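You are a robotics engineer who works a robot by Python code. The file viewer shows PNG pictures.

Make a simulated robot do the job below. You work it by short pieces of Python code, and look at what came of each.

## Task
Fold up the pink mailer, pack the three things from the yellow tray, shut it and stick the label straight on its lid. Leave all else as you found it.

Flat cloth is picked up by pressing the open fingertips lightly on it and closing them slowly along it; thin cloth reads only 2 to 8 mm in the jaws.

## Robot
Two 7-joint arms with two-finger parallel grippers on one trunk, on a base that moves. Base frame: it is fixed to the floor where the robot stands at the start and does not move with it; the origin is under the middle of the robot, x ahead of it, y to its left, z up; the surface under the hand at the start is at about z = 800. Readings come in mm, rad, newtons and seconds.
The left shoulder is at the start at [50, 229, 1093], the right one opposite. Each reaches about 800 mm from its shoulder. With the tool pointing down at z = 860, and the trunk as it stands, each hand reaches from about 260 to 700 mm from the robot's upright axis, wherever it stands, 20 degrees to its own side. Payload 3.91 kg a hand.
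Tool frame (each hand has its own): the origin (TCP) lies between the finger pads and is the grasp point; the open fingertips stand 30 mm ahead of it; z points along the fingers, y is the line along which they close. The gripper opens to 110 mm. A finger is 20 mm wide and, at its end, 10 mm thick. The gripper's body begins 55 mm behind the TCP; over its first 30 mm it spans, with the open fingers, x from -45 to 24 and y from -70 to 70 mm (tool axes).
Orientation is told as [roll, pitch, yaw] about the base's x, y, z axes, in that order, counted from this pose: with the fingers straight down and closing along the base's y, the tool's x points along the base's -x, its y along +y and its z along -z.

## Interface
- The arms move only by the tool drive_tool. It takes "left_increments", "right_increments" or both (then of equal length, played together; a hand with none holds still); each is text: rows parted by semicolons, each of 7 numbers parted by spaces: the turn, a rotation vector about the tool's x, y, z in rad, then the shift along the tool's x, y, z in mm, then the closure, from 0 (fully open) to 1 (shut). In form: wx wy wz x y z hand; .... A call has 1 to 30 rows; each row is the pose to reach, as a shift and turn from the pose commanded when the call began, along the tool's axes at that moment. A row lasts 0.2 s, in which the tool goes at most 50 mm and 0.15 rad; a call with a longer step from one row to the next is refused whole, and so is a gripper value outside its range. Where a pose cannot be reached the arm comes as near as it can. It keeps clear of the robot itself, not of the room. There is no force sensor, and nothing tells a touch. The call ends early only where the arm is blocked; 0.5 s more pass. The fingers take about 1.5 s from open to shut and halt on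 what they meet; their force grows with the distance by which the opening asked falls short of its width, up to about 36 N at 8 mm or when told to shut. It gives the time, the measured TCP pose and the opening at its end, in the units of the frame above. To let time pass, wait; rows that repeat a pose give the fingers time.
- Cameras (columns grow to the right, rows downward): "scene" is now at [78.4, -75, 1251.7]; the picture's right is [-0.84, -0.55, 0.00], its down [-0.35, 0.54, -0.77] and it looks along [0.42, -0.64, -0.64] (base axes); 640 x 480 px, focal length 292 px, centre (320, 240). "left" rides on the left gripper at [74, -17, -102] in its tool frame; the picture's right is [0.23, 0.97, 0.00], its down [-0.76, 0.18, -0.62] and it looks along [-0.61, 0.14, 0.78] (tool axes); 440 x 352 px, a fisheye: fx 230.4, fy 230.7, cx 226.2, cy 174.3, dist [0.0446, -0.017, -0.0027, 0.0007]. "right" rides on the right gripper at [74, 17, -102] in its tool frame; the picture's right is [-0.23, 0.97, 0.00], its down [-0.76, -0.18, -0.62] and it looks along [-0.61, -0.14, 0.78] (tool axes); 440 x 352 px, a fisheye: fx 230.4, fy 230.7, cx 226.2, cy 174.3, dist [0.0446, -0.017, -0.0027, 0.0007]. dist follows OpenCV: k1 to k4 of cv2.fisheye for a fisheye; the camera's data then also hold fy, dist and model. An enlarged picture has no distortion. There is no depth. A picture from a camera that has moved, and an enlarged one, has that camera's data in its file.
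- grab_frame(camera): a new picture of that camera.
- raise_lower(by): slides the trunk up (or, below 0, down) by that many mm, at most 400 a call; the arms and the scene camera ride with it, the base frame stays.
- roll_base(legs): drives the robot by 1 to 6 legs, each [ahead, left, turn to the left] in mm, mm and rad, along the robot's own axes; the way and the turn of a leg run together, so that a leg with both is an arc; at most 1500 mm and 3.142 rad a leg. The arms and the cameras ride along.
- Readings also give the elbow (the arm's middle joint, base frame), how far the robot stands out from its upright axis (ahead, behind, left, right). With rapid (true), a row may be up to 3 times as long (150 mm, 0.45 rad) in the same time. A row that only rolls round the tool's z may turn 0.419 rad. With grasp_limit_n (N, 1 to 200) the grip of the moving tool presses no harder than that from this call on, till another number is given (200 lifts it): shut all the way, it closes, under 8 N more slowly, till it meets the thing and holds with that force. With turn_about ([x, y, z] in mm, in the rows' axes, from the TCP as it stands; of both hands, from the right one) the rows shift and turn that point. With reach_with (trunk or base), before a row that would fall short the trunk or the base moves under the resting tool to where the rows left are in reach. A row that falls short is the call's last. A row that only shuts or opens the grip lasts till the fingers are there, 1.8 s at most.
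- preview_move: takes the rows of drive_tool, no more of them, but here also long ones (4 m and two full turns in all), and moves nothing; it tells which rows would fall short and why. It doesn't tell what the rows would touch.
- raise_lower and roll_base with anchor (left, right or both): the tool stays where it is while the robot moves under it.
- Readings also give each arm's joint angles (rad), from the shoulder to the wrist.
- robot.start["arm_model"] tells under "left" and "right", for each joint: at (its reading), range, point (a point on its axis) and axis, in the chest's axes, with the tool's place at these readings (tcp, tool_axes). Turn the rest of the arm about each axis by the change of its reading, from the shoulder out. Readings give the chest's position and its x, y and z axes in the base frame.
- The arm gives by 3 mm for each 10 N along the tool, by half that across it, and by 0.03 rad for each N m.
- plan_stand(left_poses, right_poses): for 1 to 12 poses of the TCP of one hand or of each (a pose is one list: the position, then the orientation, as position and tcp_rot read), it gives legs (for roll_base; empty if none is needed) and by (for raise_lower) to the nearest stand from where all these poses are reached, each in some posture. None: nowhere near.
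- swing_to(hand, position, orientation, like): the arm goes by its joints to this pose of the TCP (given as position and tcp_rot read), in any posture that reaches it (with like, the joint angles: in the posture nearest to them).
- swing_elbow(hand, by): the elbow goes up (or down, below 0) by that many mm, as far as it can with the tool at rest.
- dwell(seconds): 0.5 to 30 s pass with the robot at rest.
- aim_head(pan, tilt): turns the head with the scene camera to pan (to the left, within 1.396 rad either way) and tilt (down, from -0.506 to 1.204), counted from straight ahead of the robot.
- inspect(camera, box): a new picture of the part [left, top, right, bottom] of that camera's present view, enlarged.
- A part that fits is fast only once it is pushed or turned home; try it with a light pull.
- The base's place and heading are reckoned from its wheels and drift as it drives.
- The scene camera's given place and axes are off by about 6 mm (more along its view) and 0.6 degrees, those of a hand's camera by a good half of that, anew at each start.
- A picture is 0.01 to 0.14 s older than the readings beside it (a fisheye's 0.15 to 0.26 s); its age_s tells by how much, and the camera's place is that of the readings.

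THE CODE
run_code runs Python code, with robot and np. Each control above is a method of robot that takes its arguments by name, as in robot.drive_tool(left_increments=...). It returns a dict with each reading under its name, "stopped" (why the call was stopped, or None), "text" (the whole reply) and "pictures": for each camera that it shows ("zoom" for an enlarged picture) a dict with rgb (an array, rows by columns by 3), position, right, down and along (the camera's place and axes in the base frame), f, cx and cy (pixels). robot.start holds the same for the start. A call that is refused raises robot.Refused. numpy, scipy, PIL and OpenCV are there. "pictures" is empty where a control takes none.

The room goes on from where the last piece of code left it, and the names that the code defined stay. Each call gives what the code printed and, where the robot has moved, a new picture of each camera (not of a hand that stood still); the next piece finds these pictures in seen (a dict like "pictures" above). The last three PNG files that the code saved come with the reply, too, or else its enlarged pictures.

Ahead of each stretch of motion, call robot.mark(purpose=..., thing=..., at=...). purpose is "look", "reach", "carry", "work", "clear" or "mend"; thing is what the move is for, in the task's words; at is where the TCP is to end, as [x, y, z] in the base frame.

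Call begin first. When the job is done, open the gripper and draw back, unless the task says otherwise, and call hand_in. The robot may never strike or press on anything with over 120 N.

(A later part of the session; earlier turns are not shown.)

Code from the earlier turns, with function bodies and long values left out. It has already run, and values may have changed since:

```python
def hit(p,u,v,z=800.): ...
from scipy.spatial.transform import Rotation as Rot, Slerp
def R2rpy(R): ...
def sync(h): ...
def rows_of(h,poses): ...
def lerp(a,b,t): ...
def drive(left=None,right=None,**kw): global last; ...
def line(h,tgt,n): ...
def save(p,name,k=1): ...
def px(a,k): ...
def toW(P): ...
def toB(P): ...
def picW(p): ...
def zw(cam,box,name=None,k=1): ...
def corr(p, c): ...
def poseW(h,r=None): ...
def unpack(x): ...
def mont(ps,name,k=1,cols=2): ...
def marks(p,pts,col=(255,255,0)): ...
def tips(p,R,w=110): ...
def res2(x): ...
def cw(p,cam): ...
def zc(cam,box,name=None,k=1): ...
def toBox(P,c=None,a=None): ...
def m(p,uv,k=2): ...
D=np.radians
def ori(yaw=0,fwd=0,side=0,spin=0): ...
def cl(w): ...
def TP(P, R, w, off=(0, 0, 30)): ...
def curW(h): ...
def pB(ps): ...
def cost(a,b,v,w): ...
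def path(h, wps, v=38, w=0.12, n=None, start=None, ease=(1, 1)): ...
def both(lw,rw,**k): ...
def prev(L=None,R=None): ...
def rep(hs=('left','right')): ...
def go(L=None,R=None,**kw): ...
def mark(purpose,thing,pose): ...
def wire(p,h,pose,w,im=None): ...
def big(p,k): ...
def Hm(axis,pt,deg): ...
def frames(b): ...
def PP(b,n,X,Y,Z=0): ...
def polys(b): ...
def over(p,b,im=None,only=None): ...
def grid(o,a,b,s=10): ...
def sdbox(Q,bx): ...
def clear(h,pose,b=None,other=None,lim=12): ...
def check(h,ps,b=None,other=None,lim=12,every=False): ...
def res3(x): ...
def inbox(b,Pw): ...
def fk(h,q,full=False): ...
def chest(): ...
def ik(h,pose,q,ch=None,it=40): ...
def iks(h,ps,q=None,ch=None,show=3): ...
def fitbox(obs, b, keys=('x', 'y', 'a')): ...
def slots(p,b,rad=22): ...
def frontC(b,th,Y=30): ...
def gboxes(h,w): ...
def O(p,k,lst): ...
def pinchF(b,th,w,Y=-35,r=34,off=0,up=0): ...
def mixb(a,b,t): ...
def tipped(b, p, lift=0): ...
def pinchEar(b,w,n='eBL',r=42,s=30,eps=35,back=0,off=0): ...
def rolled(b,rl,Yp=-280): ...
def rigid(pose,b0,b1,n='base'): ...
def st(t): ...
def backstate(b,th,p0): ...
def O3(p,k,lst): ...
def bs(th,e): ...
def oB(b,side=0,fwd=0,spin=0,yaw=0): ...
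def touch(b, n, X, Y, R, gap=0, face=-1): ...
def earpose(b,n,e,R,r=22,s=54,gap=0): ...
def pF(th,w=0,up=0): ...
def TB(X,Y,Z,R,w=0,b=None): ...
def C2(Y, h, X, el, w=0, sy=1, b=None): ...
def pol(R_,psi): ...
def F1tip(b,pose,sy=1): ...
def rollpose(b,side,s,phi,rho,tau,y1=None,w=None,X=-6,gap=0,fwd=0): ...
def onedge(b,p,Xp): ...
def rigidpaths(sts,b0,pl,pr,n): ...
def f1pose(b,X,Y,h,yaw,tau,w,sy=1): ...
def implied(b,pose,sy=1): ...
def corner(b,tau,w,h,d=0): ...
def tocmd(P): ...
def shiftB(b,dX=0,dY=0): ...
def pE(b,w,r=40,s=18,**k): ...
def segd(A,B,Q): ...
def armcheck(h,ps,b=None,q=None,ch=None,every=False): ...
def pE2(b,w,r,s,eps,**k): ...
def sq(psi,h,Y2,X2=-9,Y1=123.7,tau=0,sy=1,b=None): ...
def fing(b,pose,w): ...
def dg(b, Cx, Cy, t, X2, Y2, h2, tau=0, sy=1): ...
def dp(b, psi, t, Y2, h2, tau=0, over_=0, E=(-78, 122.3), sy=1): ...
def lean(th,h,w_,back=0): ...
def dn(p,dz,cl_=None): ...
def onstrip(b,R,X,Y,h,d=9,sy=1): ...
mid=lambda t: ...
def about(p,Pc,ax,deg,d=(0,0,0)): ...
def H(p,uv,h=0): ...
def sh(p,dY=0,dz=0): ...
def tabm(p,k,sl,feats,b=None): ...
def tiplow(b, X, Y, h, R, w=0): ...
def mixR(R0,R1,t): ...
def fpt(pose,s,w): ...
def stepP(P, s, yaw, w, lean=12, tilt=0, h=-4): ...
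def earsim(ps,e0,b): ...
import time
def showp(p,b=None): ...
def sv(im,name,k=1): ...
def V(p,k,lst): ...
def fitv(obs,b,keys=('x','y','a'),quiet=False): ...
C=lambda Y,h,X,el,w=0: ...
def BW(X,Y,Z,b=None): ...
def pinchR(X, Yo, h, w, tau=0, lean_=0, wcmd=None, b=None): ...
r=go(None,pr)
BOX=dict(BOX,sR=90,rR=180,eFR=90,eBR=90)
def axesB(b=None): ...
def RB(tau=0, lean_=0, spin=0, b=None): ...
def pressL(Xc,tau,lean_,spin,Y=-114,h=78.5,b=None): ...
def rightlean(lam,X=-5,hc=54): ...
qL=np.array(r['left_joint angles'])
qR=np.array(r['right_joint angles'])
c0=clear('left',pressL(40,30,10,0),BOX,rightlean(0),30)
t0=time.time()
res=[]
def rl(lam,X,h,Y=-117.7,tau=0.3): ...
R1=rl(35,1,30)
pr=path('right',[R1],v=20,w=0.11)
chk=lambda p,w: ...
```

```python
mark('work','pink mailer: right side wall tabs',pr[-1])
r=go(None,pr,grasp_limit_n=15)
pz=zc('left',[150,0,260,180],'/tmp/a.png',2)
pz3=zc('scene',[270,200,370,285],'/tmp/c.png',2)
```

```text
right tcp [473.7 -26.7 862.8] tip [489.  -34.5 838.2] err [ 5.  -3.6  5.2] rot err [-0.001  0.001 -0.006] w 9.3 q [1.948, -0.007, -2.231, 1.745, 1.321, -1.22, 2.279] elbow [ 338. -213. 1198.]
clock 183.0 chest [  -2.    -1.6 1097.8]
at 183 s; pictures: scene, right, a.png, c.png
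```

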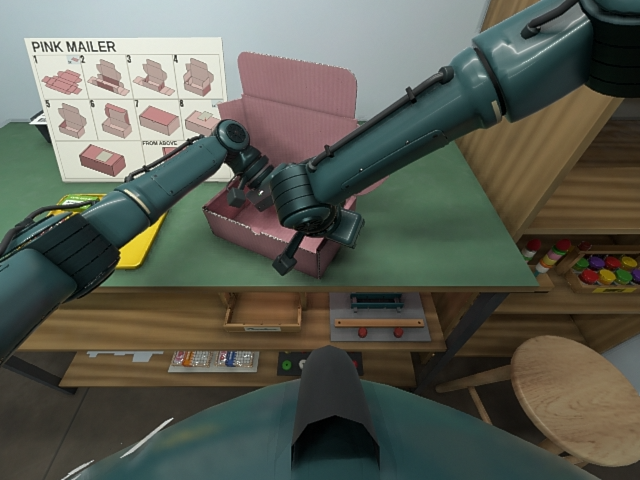

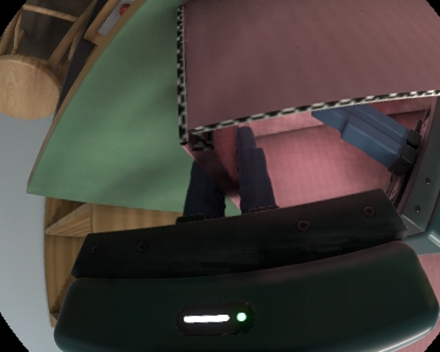

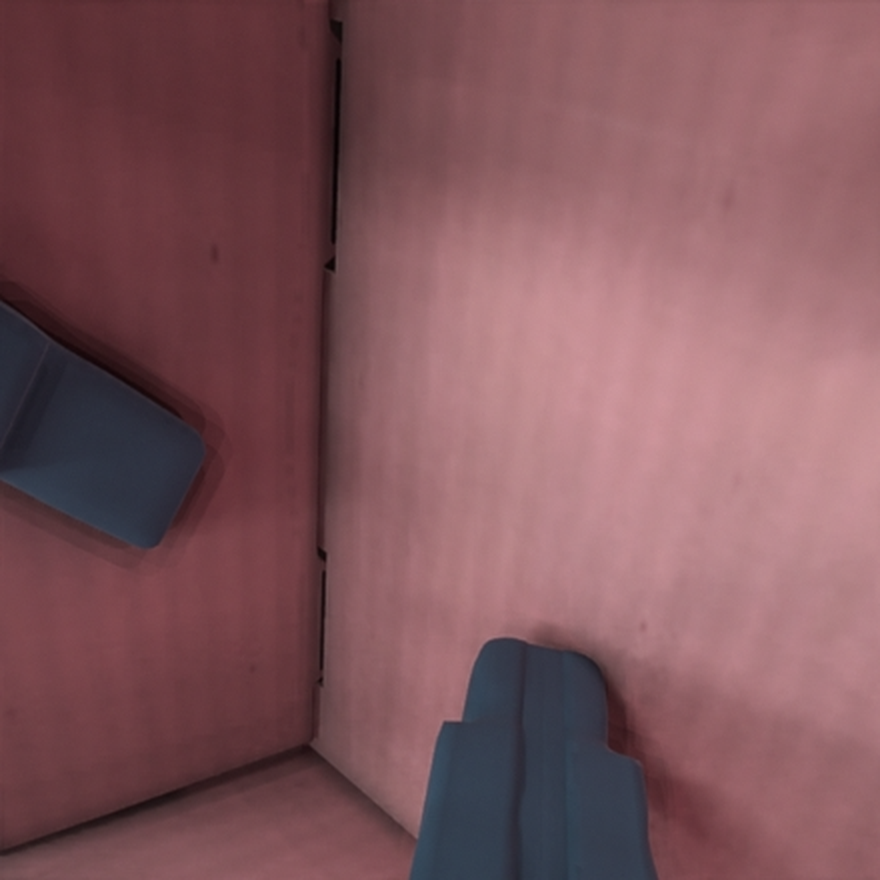

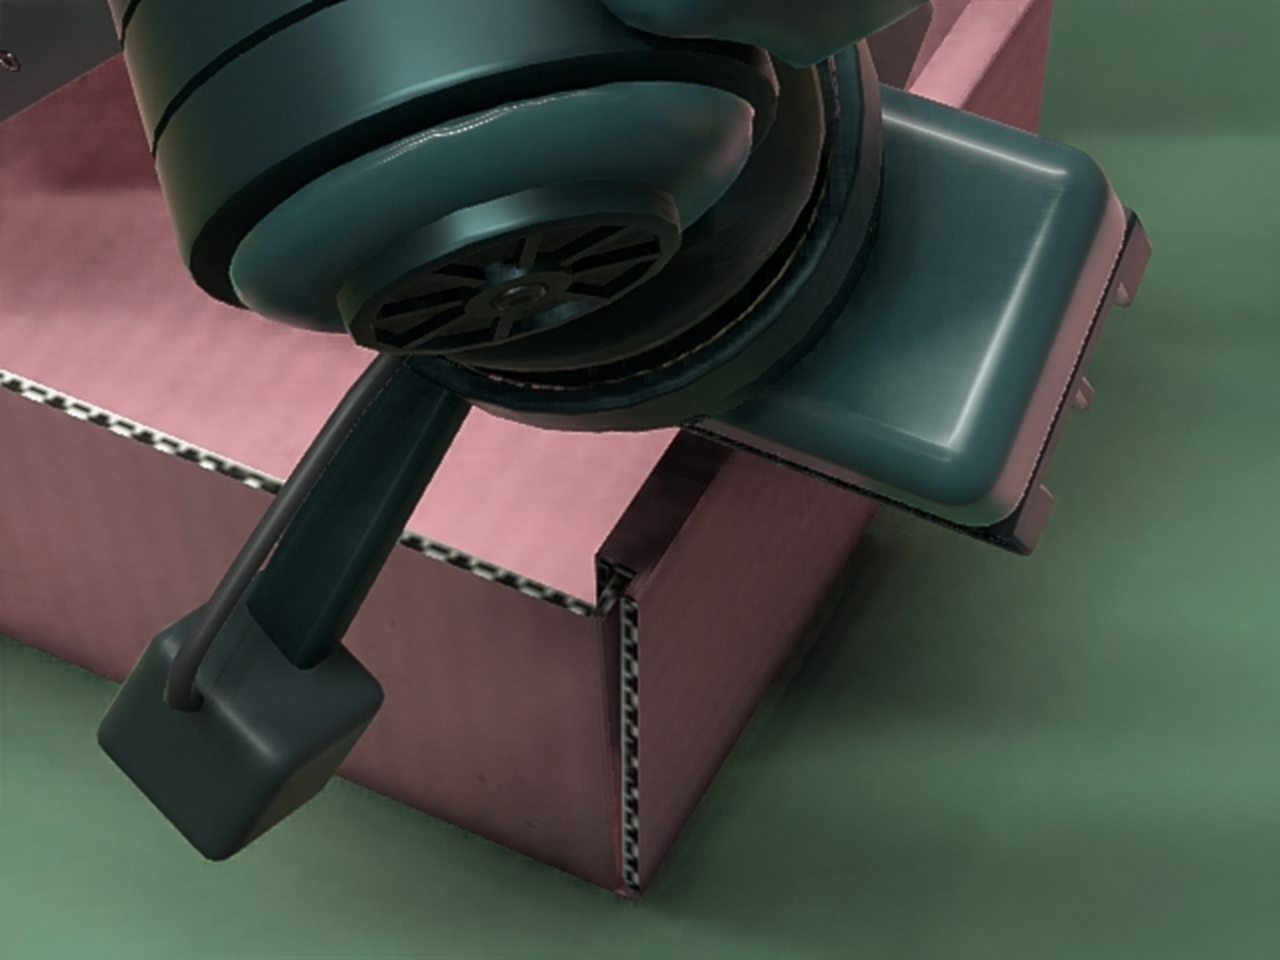

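```python
pa=zc('left',[205,15,255,95],'/tmp/a.png',2)
pb=zc('left',[205,105,255,165],'/tmp/b.png',2)
pc=zc('scene',[305,245,335,275],'/tmp/c.png',2)
fing(BOX,poseW('right'),9.3)
```

```text
F1 [array([  -1.1, -114. ,   29.5]), array([  15.3, -114.2,   41. ]), array([ -18.3, -114. ,   54.1]), array([  -1.9, -114.2,   65.5])]
F2 [array([  -1.1, -123.3,   29.5]), array([  15.2, -123.5,   40.9]), array([ -18.3, -123.3,   54.1]), array([  -1.9, -123.5,   65.5])]
at 183 s; pictures: a.png, b.png, c.png
```

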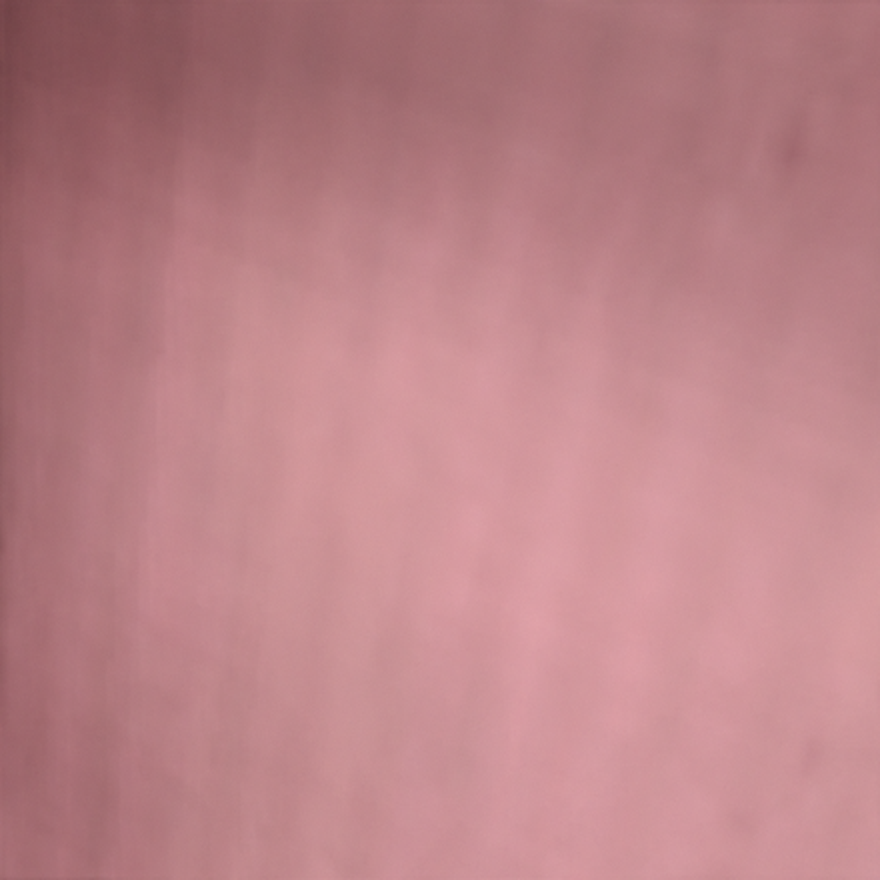

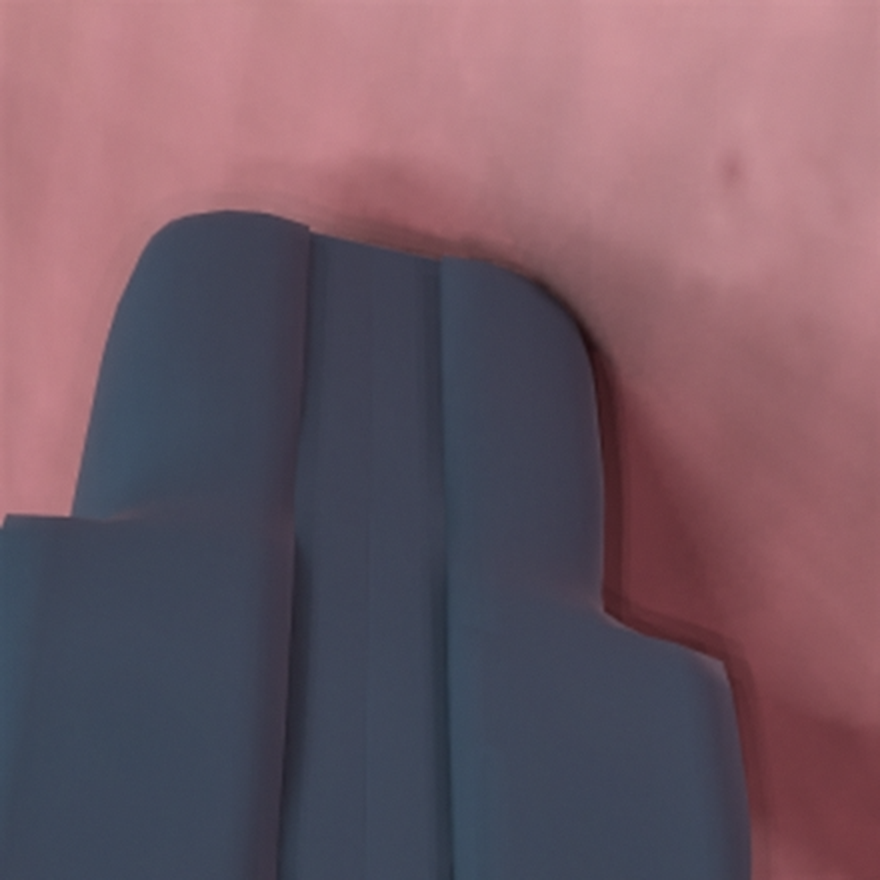

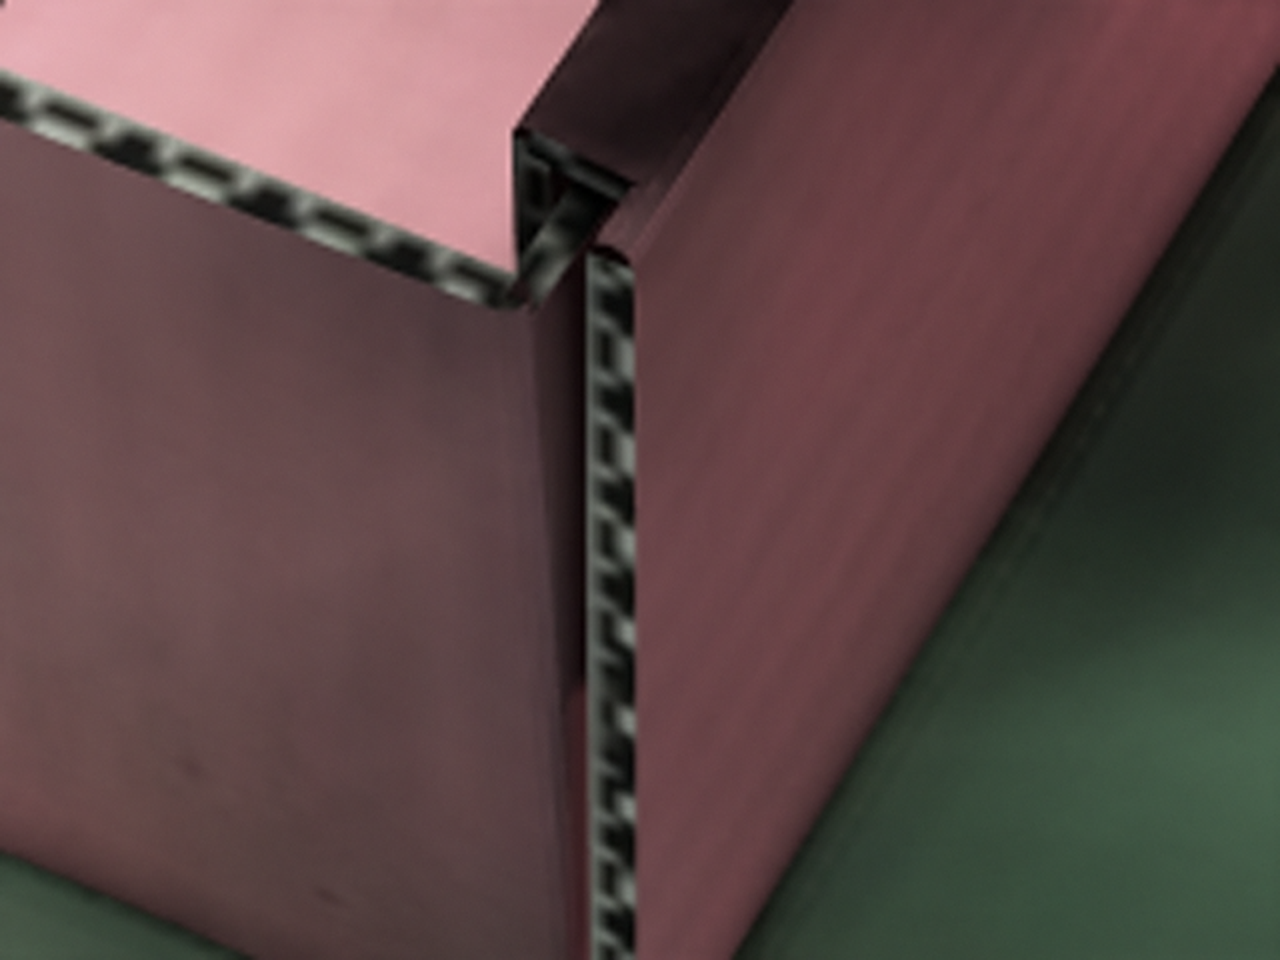

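```python
pa=zc('left',[160,15,210,75],'/tmp/a.png',2)
pb=zc('left',[160,105,205,150],'/tmp/b.png',2)
pc=zc('scene',[192,192,222,222],'/tmp/c.png',2)
```

```text
at 183 s; pictures: a.png, b.png, c.png
```

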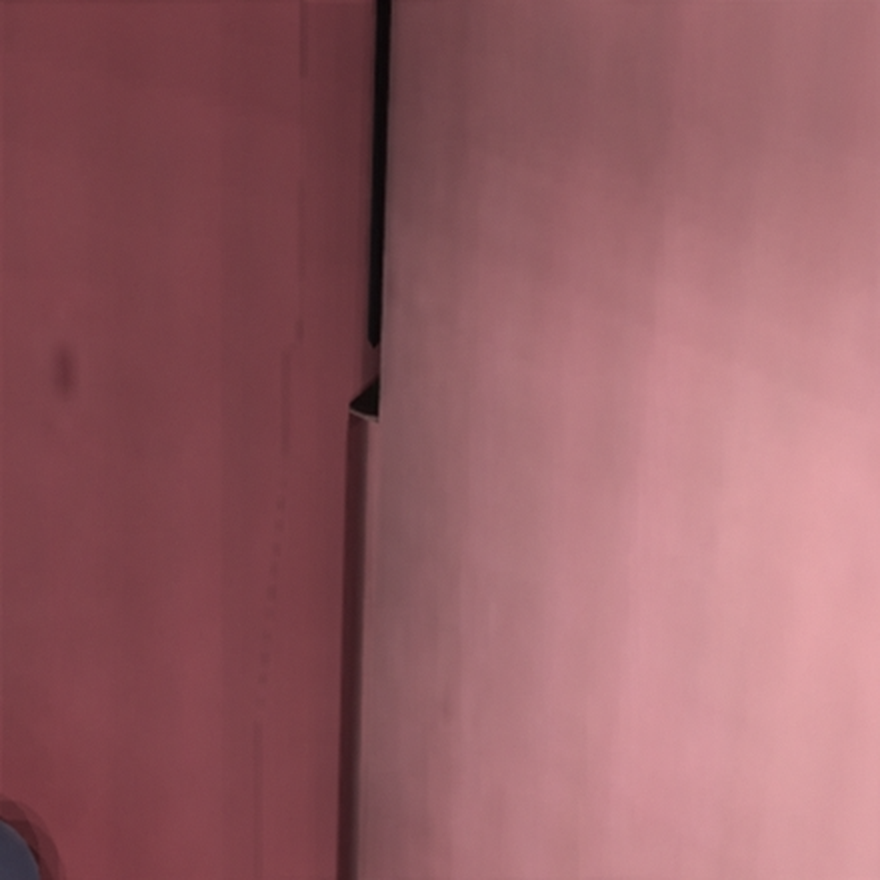

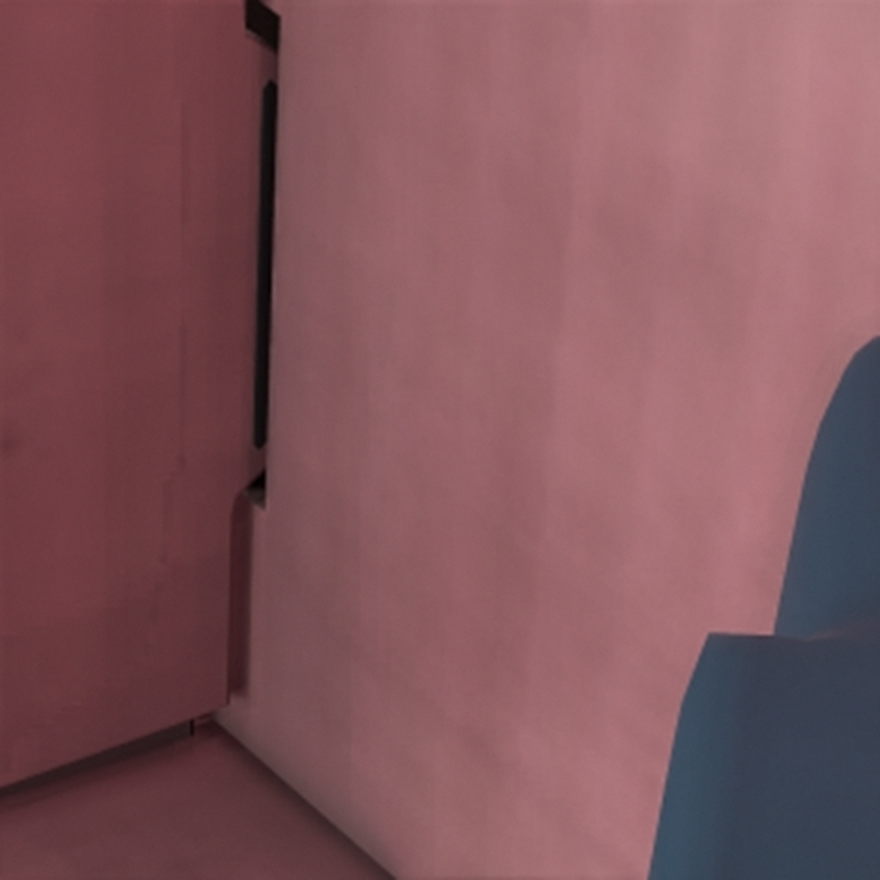

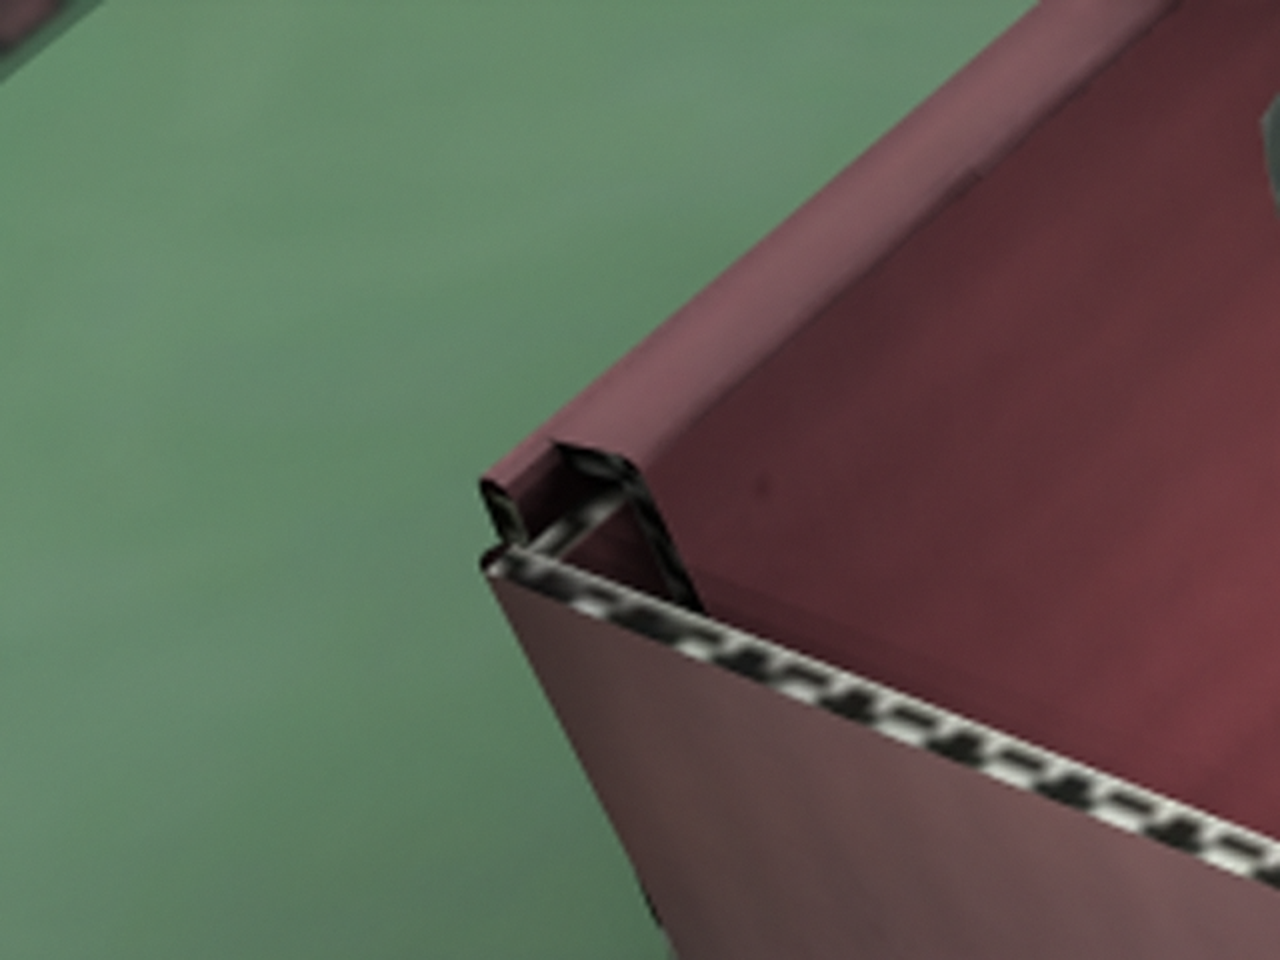

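```python
def rayof(p,uv):
    o=np.array(p['position'],float); P=np.array(hit(p,uv[0],uv[1],700.0)); d=P-o
    return o,d/np.linalg.norm(d)
def onplane(p,uv,ax,val,b=None):
    b=b or BOX
    o,d=rayof(p,uv); o1=inbox(b,o); d1=inbox(b,o+d)-o1
    t=(val-o1[ax])/d1[ax]; return o1+t*d1
pcl=pc
for uv in [(555,443),(600,448),(632,460),(642,470)]: print('L',np.round(onplane(pcl,px(uv,2),0,-73),1))
print('L outer',np.round(onplane(pcl,px((482,481),2),0,-78),1),np.round(onplane(pcl,px((502,484),2),0,-78),1))
pcr=zc('scene',[305,245,335,275])
for uv in [(635,183),(580,152),(527,126),(513,132)]: print('R',np.round(onplane(pcr,px(uv,2),0,-73),1))
print('R outer',np.round(onplane(pcr,px((635,262),2),0,-78),1),np.round(onplane(pcr,px((595,245),2),0,-78),1))
# tab heights from the left camera
for uv in [(349,407),(372,347),(379,377),(379,421)]: print('front tab',np.round(onplane(pa,px(uv,2),1,-113.8),1),np.round(onplane(pa,px(uv,2),2,0),1))
```

```text
L [-73.  121.9  73.4]
L [-73.  118.1  74.5]
L [-73.  115.7  74.5]
L [-73.  115.1  74. ]
L outer [-78.  122.6  74.1] [-78.  121.   74.6]
R [ -73.  -119.2   72.2]
R [ -73.  -116.1   73. ]
R [ -73.  -113.1   73.4]
R [ -73.  -112.3   72.5]
R outer [ -78.  -121.7   72.7] [ -78.  -119.5   72.9]
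front tab [ -26.  -113.8    0.5] [ -25.9 -114.5    0. ]
front tab [ -29.4 -113.8   -1.1] [ -29.7 -112.2    0. ]
front tab [ -27.8 -113.8   -1.7] [ -28.2 -111.3    0. ]
front tab [ -25.3 -113.8   -1.8] [ -25.8 -111.2    0. ]
at 183 s; pictures: 438_zoom.png
```

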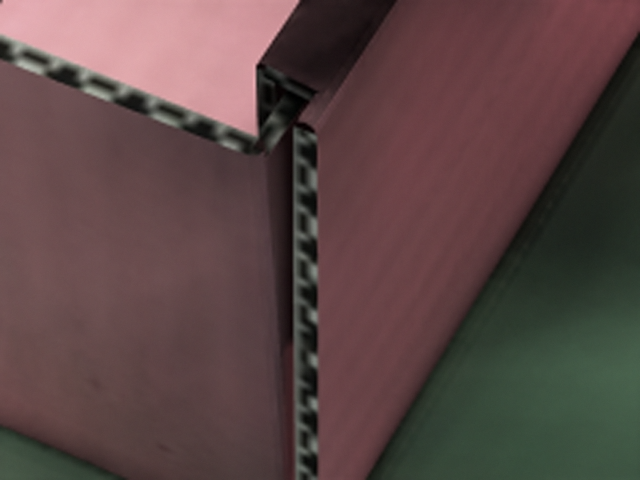

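```python
print(r['text'])
```

```text
clock: 183.0
left_position: [455.7, -501.2, 829.9]
left_tcp_rot: [-0.775, -0.057, -0.877]
left_gripper_width: 0.1
left_joint angles: [1.124, 0.271, -1.059, 0.885, 1.778, -1.517, -0.024]
left_elbow: [355.6, -186.1, 976.8]
right_position: [367.0, -539.1, 862.8]
right_tcp_rot: [0.005, -0.61, -0.876]
right_gripper_width: 9.3
right_joint angles: [1.948, -0.007, -2.231, 1.745, 1.321, -1.22, 2.279]
right_elbow: [170.2, -658.3, 1198.3]
right joints allow a turn about the tool's z of: [1.396, -5.236]
trunk travel left (down, up): [-318.0, 185.0]
robot x, y, heading: [-59.2, -330.8, -0.398]
stands out: [650.0, 295.0, 368.0, 295.0]
chest position: [-61.8, -331.6, 1097.8]
chest axes: [[0.9222, -0.3867, 0.0011], [0.3867, 0.9222, 0.0003], [-0.0011, 0.0001, 1.0]]
head pan, tilt: [-0.002, 0.848]
at 183 s; pictures: none, as the robot has not moved
```

```python
Pa,Ra=poseW('right')
Rrel=(Pa+np.array([0,0,-1.5]),curW('right')[1],1.0)
Hov=pressL(24,40,4,0,Y=-113.5,h=86); Tch=pressL(24,40,4,0,Y=-114.5,h=77.5); Prs=pressL(24,40,4,0,Y=-116,h=67)
cur=curW('left')
up=(cur[0]+BW(0,-3,14)-BW(0,0,0),cur[1],1.0)
mid_=pressL(22,41,4,0,Y=-88,h=78)
pl=path('left',[up,mid_,Hov],v=24,w=0.1,ease=(1,1))
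pl=[cur]+pl+path('left',[Tch,Prs],start=Hov,n=4,ease=(0,1))
pr=[Rrel]*len(pl)
print(len(pl),prev(pl,pr))
check('left',pl,BOX,other=chk(Rrel,9.3),lim=14)
armcheck('left',pl,BOX)
for x in pl: print(np.round(inbox(BOX,x[0]+30*x[1][:,2]),1))
```

```text
preview 12 rows: every row is in reach
12 True
left 12 rows; nearest: {'tip+/table': (-3.9, 0), 'fin+/table': (8.0, 0), 'tip-/table': (1.8, 0), 'tip+/base': (-3.1, 0), 'fin+/base': (7.1, 0), 'tip-/base': (0.4, 0), 'cam/F': (9.9, 0), 'rail/hand': (20.8, 11), 'block/lid': (5.5, 9), 'tip-/hand': (21.0, 11), 'tip+/hand': (17.6, 11), 'cam/hand': (8.7, 8), 'tip+/sR': (5.7, 11), 'tip-/sR': (-0.5, 11), 'tip+/tR': (0.7, 9), 'tip-/tR': (-5.0, 11), 'tip+/rR': (-0.0, 11), 'tip-/rR': (-5.0, 11), 'fin-/hand': (28.5, 11), 'tip+/eBR': (3.1, 11), 'tip-/eBR': (1.3, 11), 'fin+/hand': (25.2, 11), 'body/hand': (28.9, 11)}
left arm nearest {'box': (5, 7)}
[ 18.9 -46.2  -0.3]
[ 18.9 -48.1   9.5]
[ 20.1 -54.   28.4]
[ 22.8 -62.6  47.7]
[ 26.2 -73.4  65. ]
[ 29.6 -86.   77.4]
[  31.4 -102.8   84.3]
[  32.  -113.1   86.4]
[  32.  -113.8   81. ]
[  32.  -114.5   75.6]
[  32.  -115.2   70.1]
[  32.  -115.6   67.4]
at 183 s; pictures: scene
```

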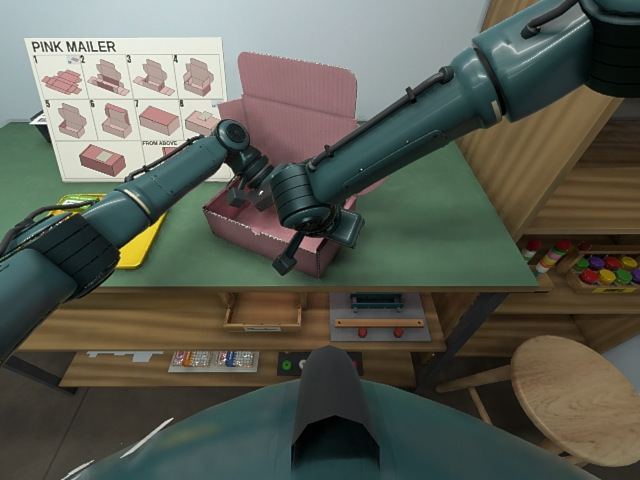

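```python
pl=[cur]+path('left',[up,mid_,pressL(24,40,4,0,Y=-113.8,h=84)],v=24,w=0.1,ease=(1,1))
pr=[Rrel]*len(pl)
mark('reach','pink mailer: right side wall tabs',pl[-1])
r=go(pl,pr,grasp_limit_n=6)
pL=cw(seen['left'],'left') if False else cw(r['pictures']['left'],'left')
pa=zc('left',[170,60,290,180],'/tmp/a.png',2)
pc=zc('scene',[290,195,370,255],'/tmp/c.png',2)
```

```text
left tcp [523.  -23.2 910.1] tip [516.1 -41.3 887.2] err [ 2.5 -0.3 -0.3] rot err [-0.001  0.004  0.   ] w 0.1 q [1.234, 0.236, -1.087, 1.126, 1.74, -1.477, 0.351] elbow [ 338.  282. 1006.]
right tcp [474.6 -28.5 862.3] tip [490.  -36.  837.7] err [ 1.  -1.8  1. ] rot err [0.001 0.002 0.006] w 9.3 q [1.951, 0.002, -2.234, 1.756, 1.312, -1.216, 2.276] elbow [ 339. -219. 1204.]
clock 185.5 chest [  -1.2   -1.4 1098. ]
Traceback (most recent call last):
  File "code182", line 5, in <module>
    pL=cw(seen['left'],'left') if False else cw(r['pictures']['left'],'left')
                                                ~~~~~~~~~~~~~^^^^^^^^
KeyError: 'left'
at 186 s; pictures: scene, left
```

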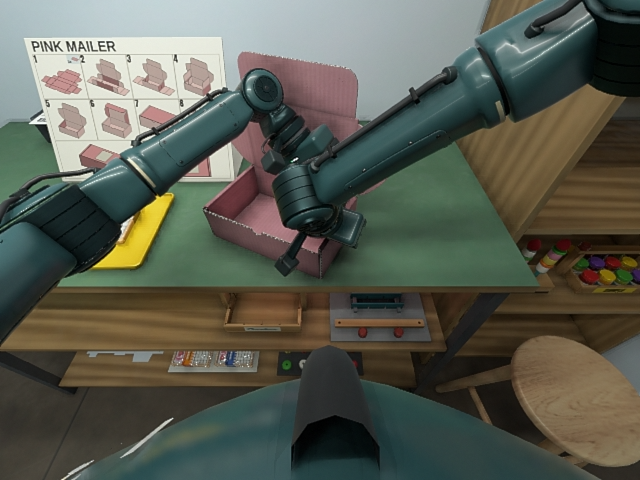

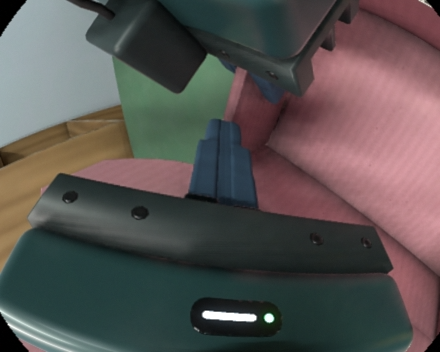

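```python
pa=zc('left',[195,75,295,175],'/tmp/a.png',2)
sv(over(pa,BOX,only=['sR','tR','rR']),'/tmp/b.png',2)
pc=zc('scene',[290,195,370,285],'/tmp/c.png',2)
```

```text
at 186 s; pictures: a.png, b.png, c.png
```

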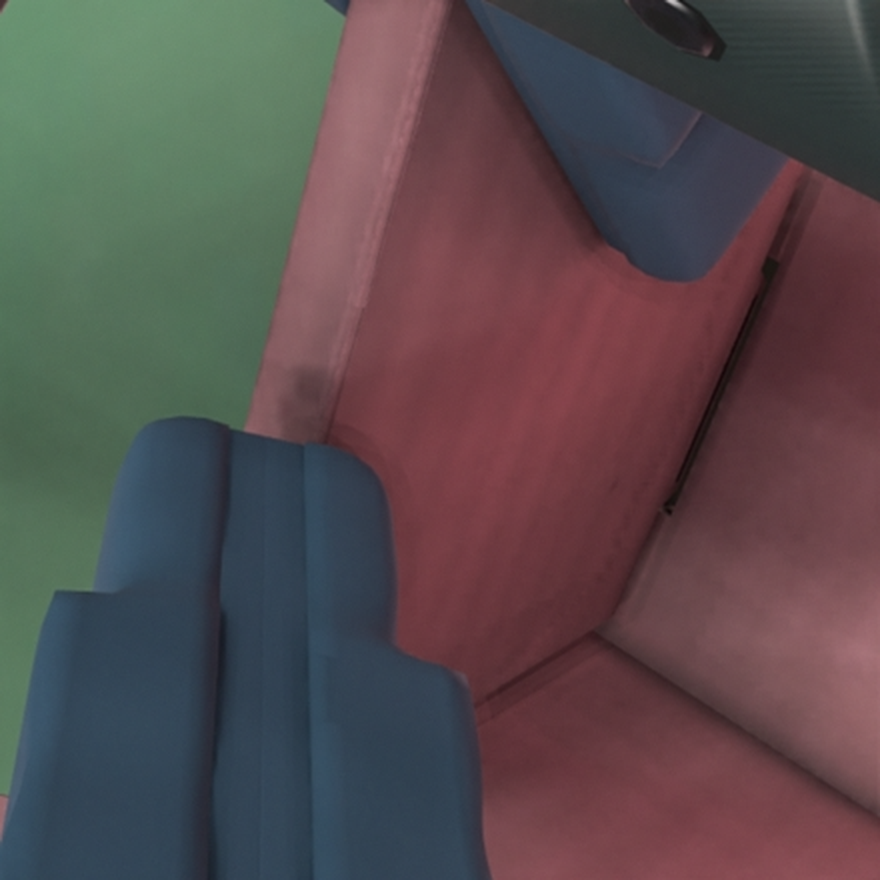

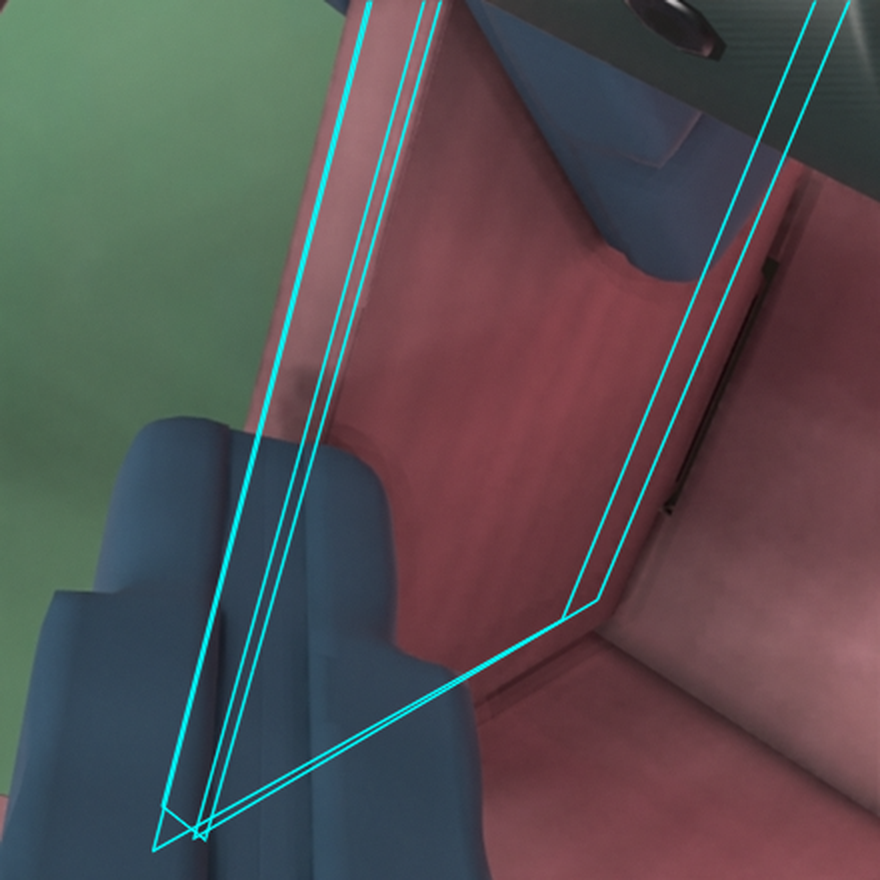

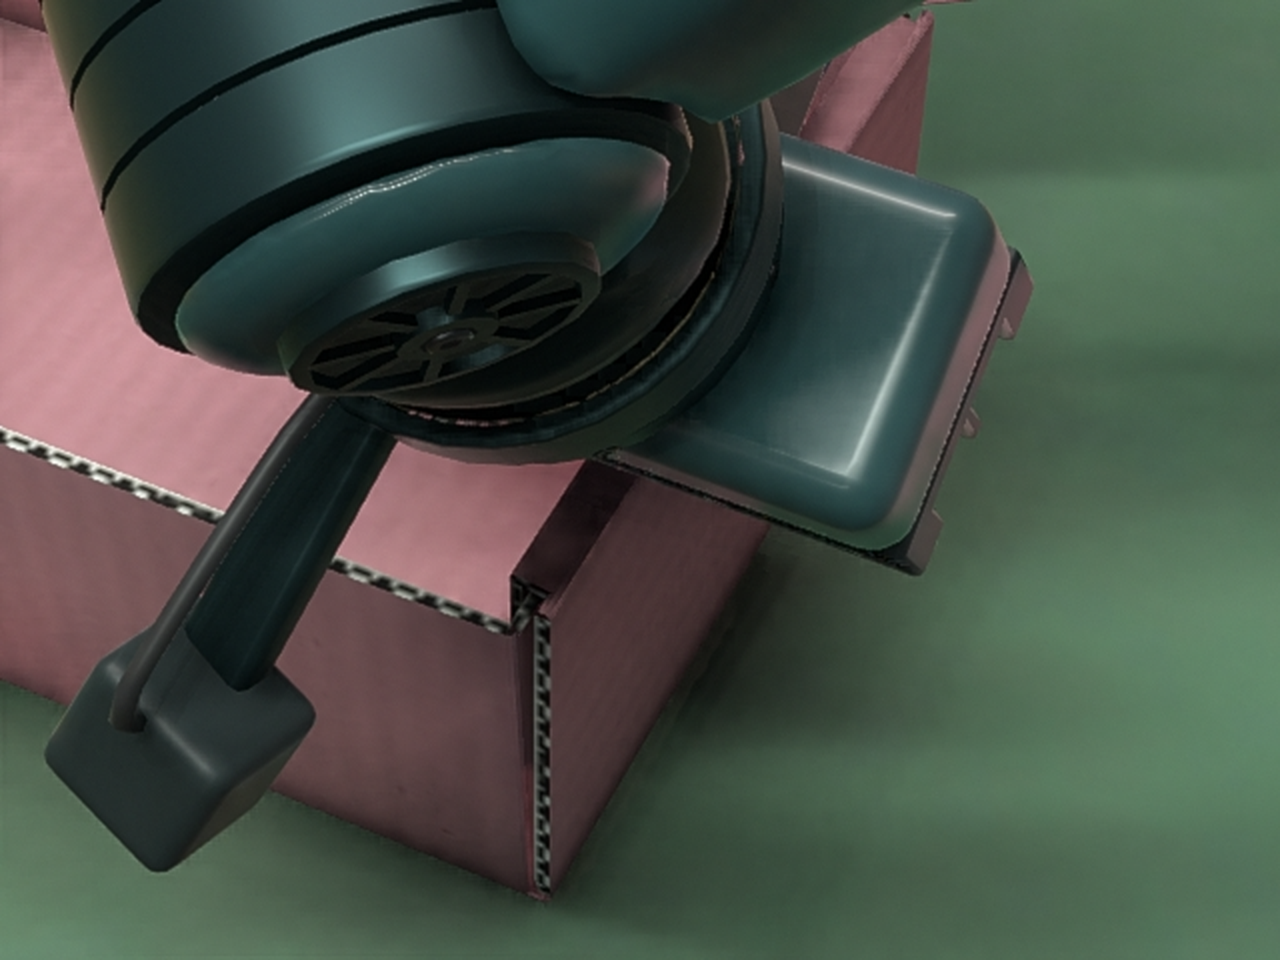

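```python
pl=path('left',[pressL(24,40,4,0,Y=-115.2,h=77),pressL(24,40,4,0,Y=-116.5,h=66)],n=5,ease=(1,1))
mark('work','pink mailer: right side wall tabs',pl[-1])
r=go(pl,None)
pa2=zc('left',[195,75,295,175],'/tmp/a.png',2)
pcr2=zc('scene',[305,245,335,275],'/tmp/c.png',2)
print(np.round(inbox(BOX,poseW('left')[0]+30*poseW('left')[1][:,2]),1), r['right_gripper_width'])
```

```text
left tcp [522.1 -25.3 900.9] tip [515.1 -43.7 878.3] err [2.9 0.  8.5] rot err [-0.014  0.006 -0.001] w 0.1 q [1.213, 0.23, -1.087, 1.114, 1.733, -1.459, 0.33] elbow [337. 278. 999.]
clock 186.7 chest [  -1.9   -1.1 1098.2]
[  34.6 -115.2   75.3] 9.2
at 187 s; pictures: scene, left, a.png, c.png
```

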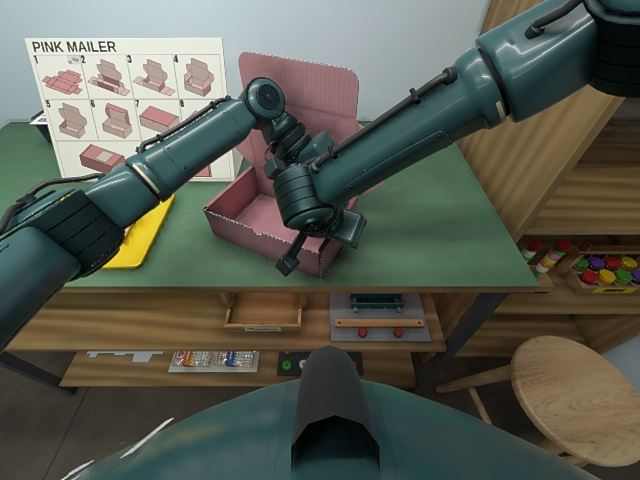

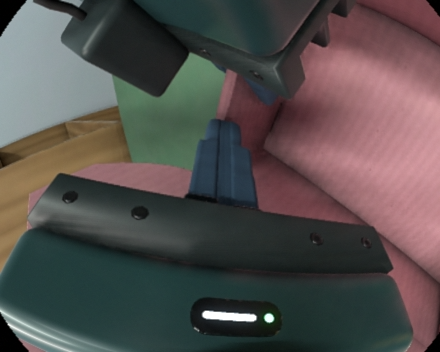

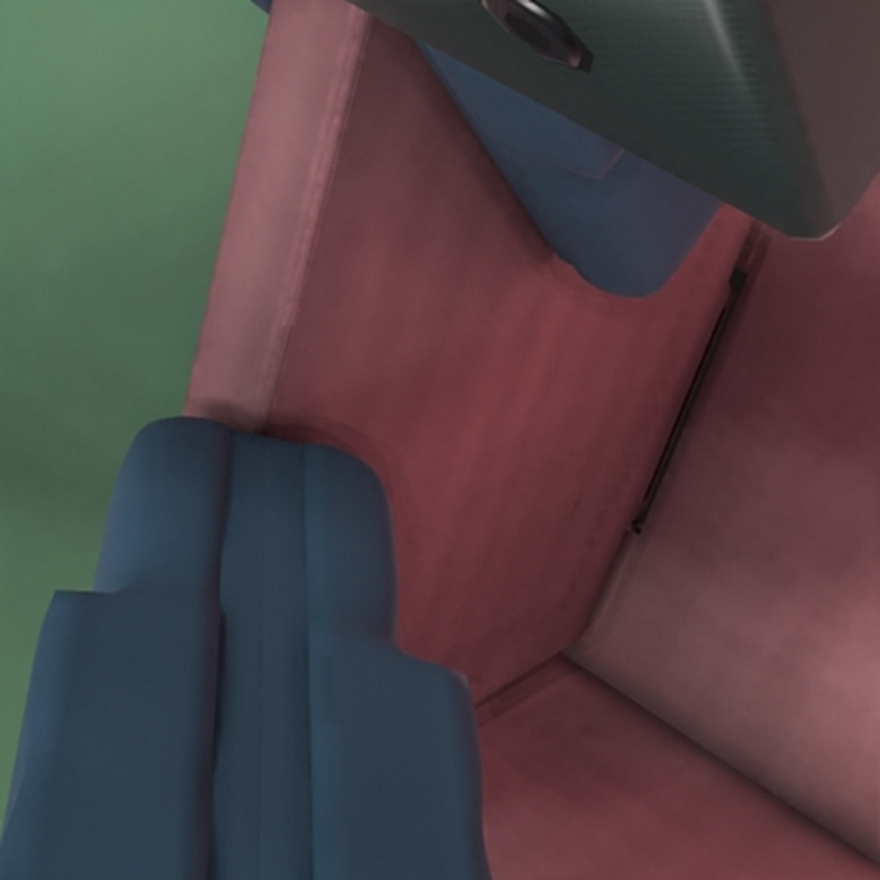

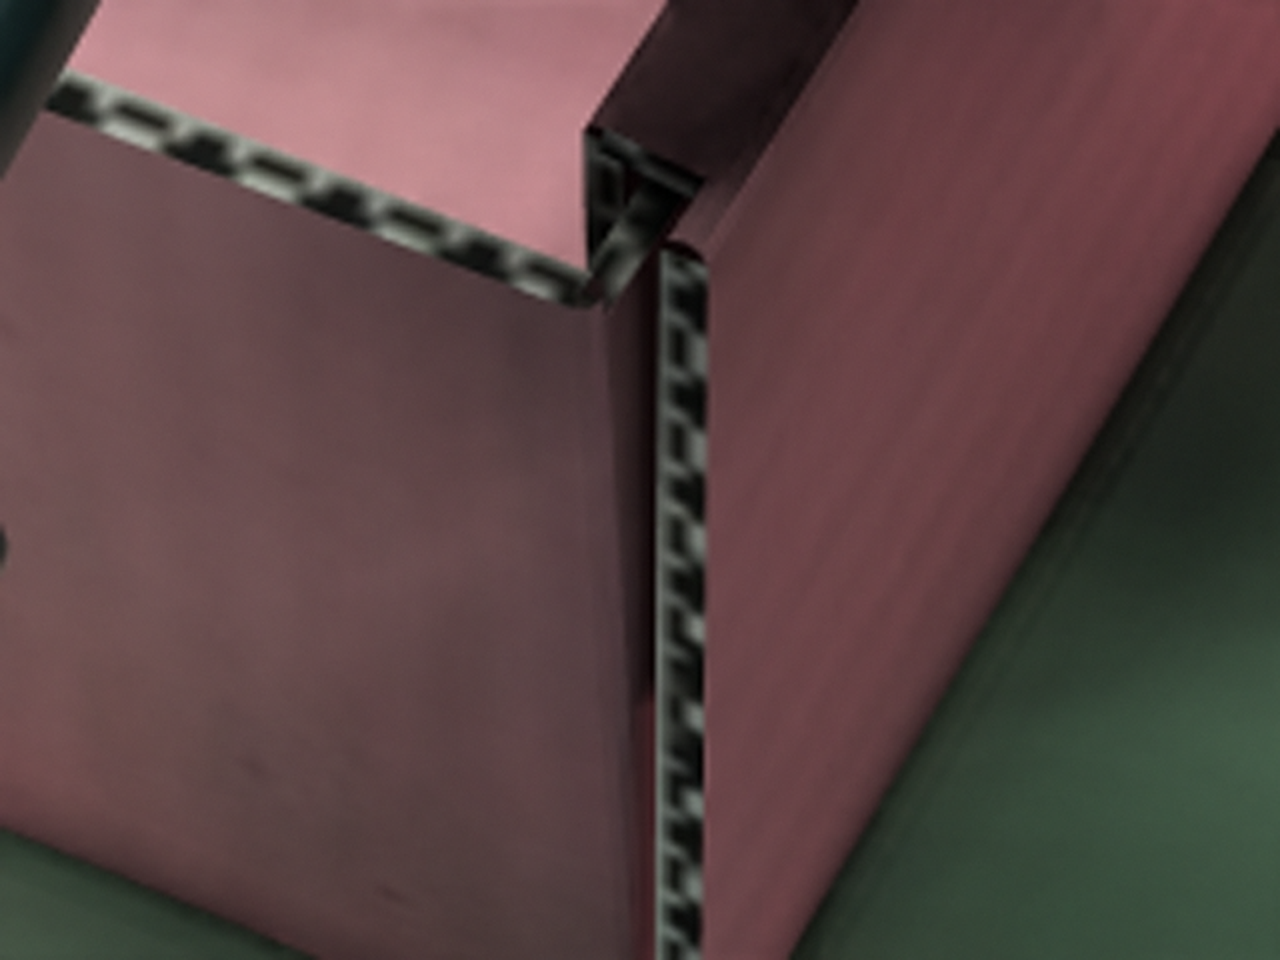

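```python
pl=path('left',[pressL(24,40,4,0,Y=-117.5,h=59.5)],n=3,ease=(0,1))
r=go(pl,None)
pa3=zc('left',[240,90,300,160],'/tmp/a.png',2)
pcr3=zc('scene',[305,245,335,275],'/tmp/c.png',2)
print(np.round(inbox(BOX,poseW('left')[0]+30*poseW('left')[1][:,2]),1), r['right_gripper_width'])
```

```text
left tcp [522.4 -25.4 898.8] tip [515.6 -43.9 876.1] err [ 3.6  0.8 12.9] rot err [-0.015 -0.003 -0.   ] w 0.1 q [1.208, 0.234, -1.086, 1.122, 1.728, -1.45, 0.328] elbow [338. 281. 995.]
clock 187.6 chest [  -1.6   -0.5 1098.7]
[  35.1 -115.1   73.1] 9.4
at 188 s; pictures: scene, a.png, c.png
```

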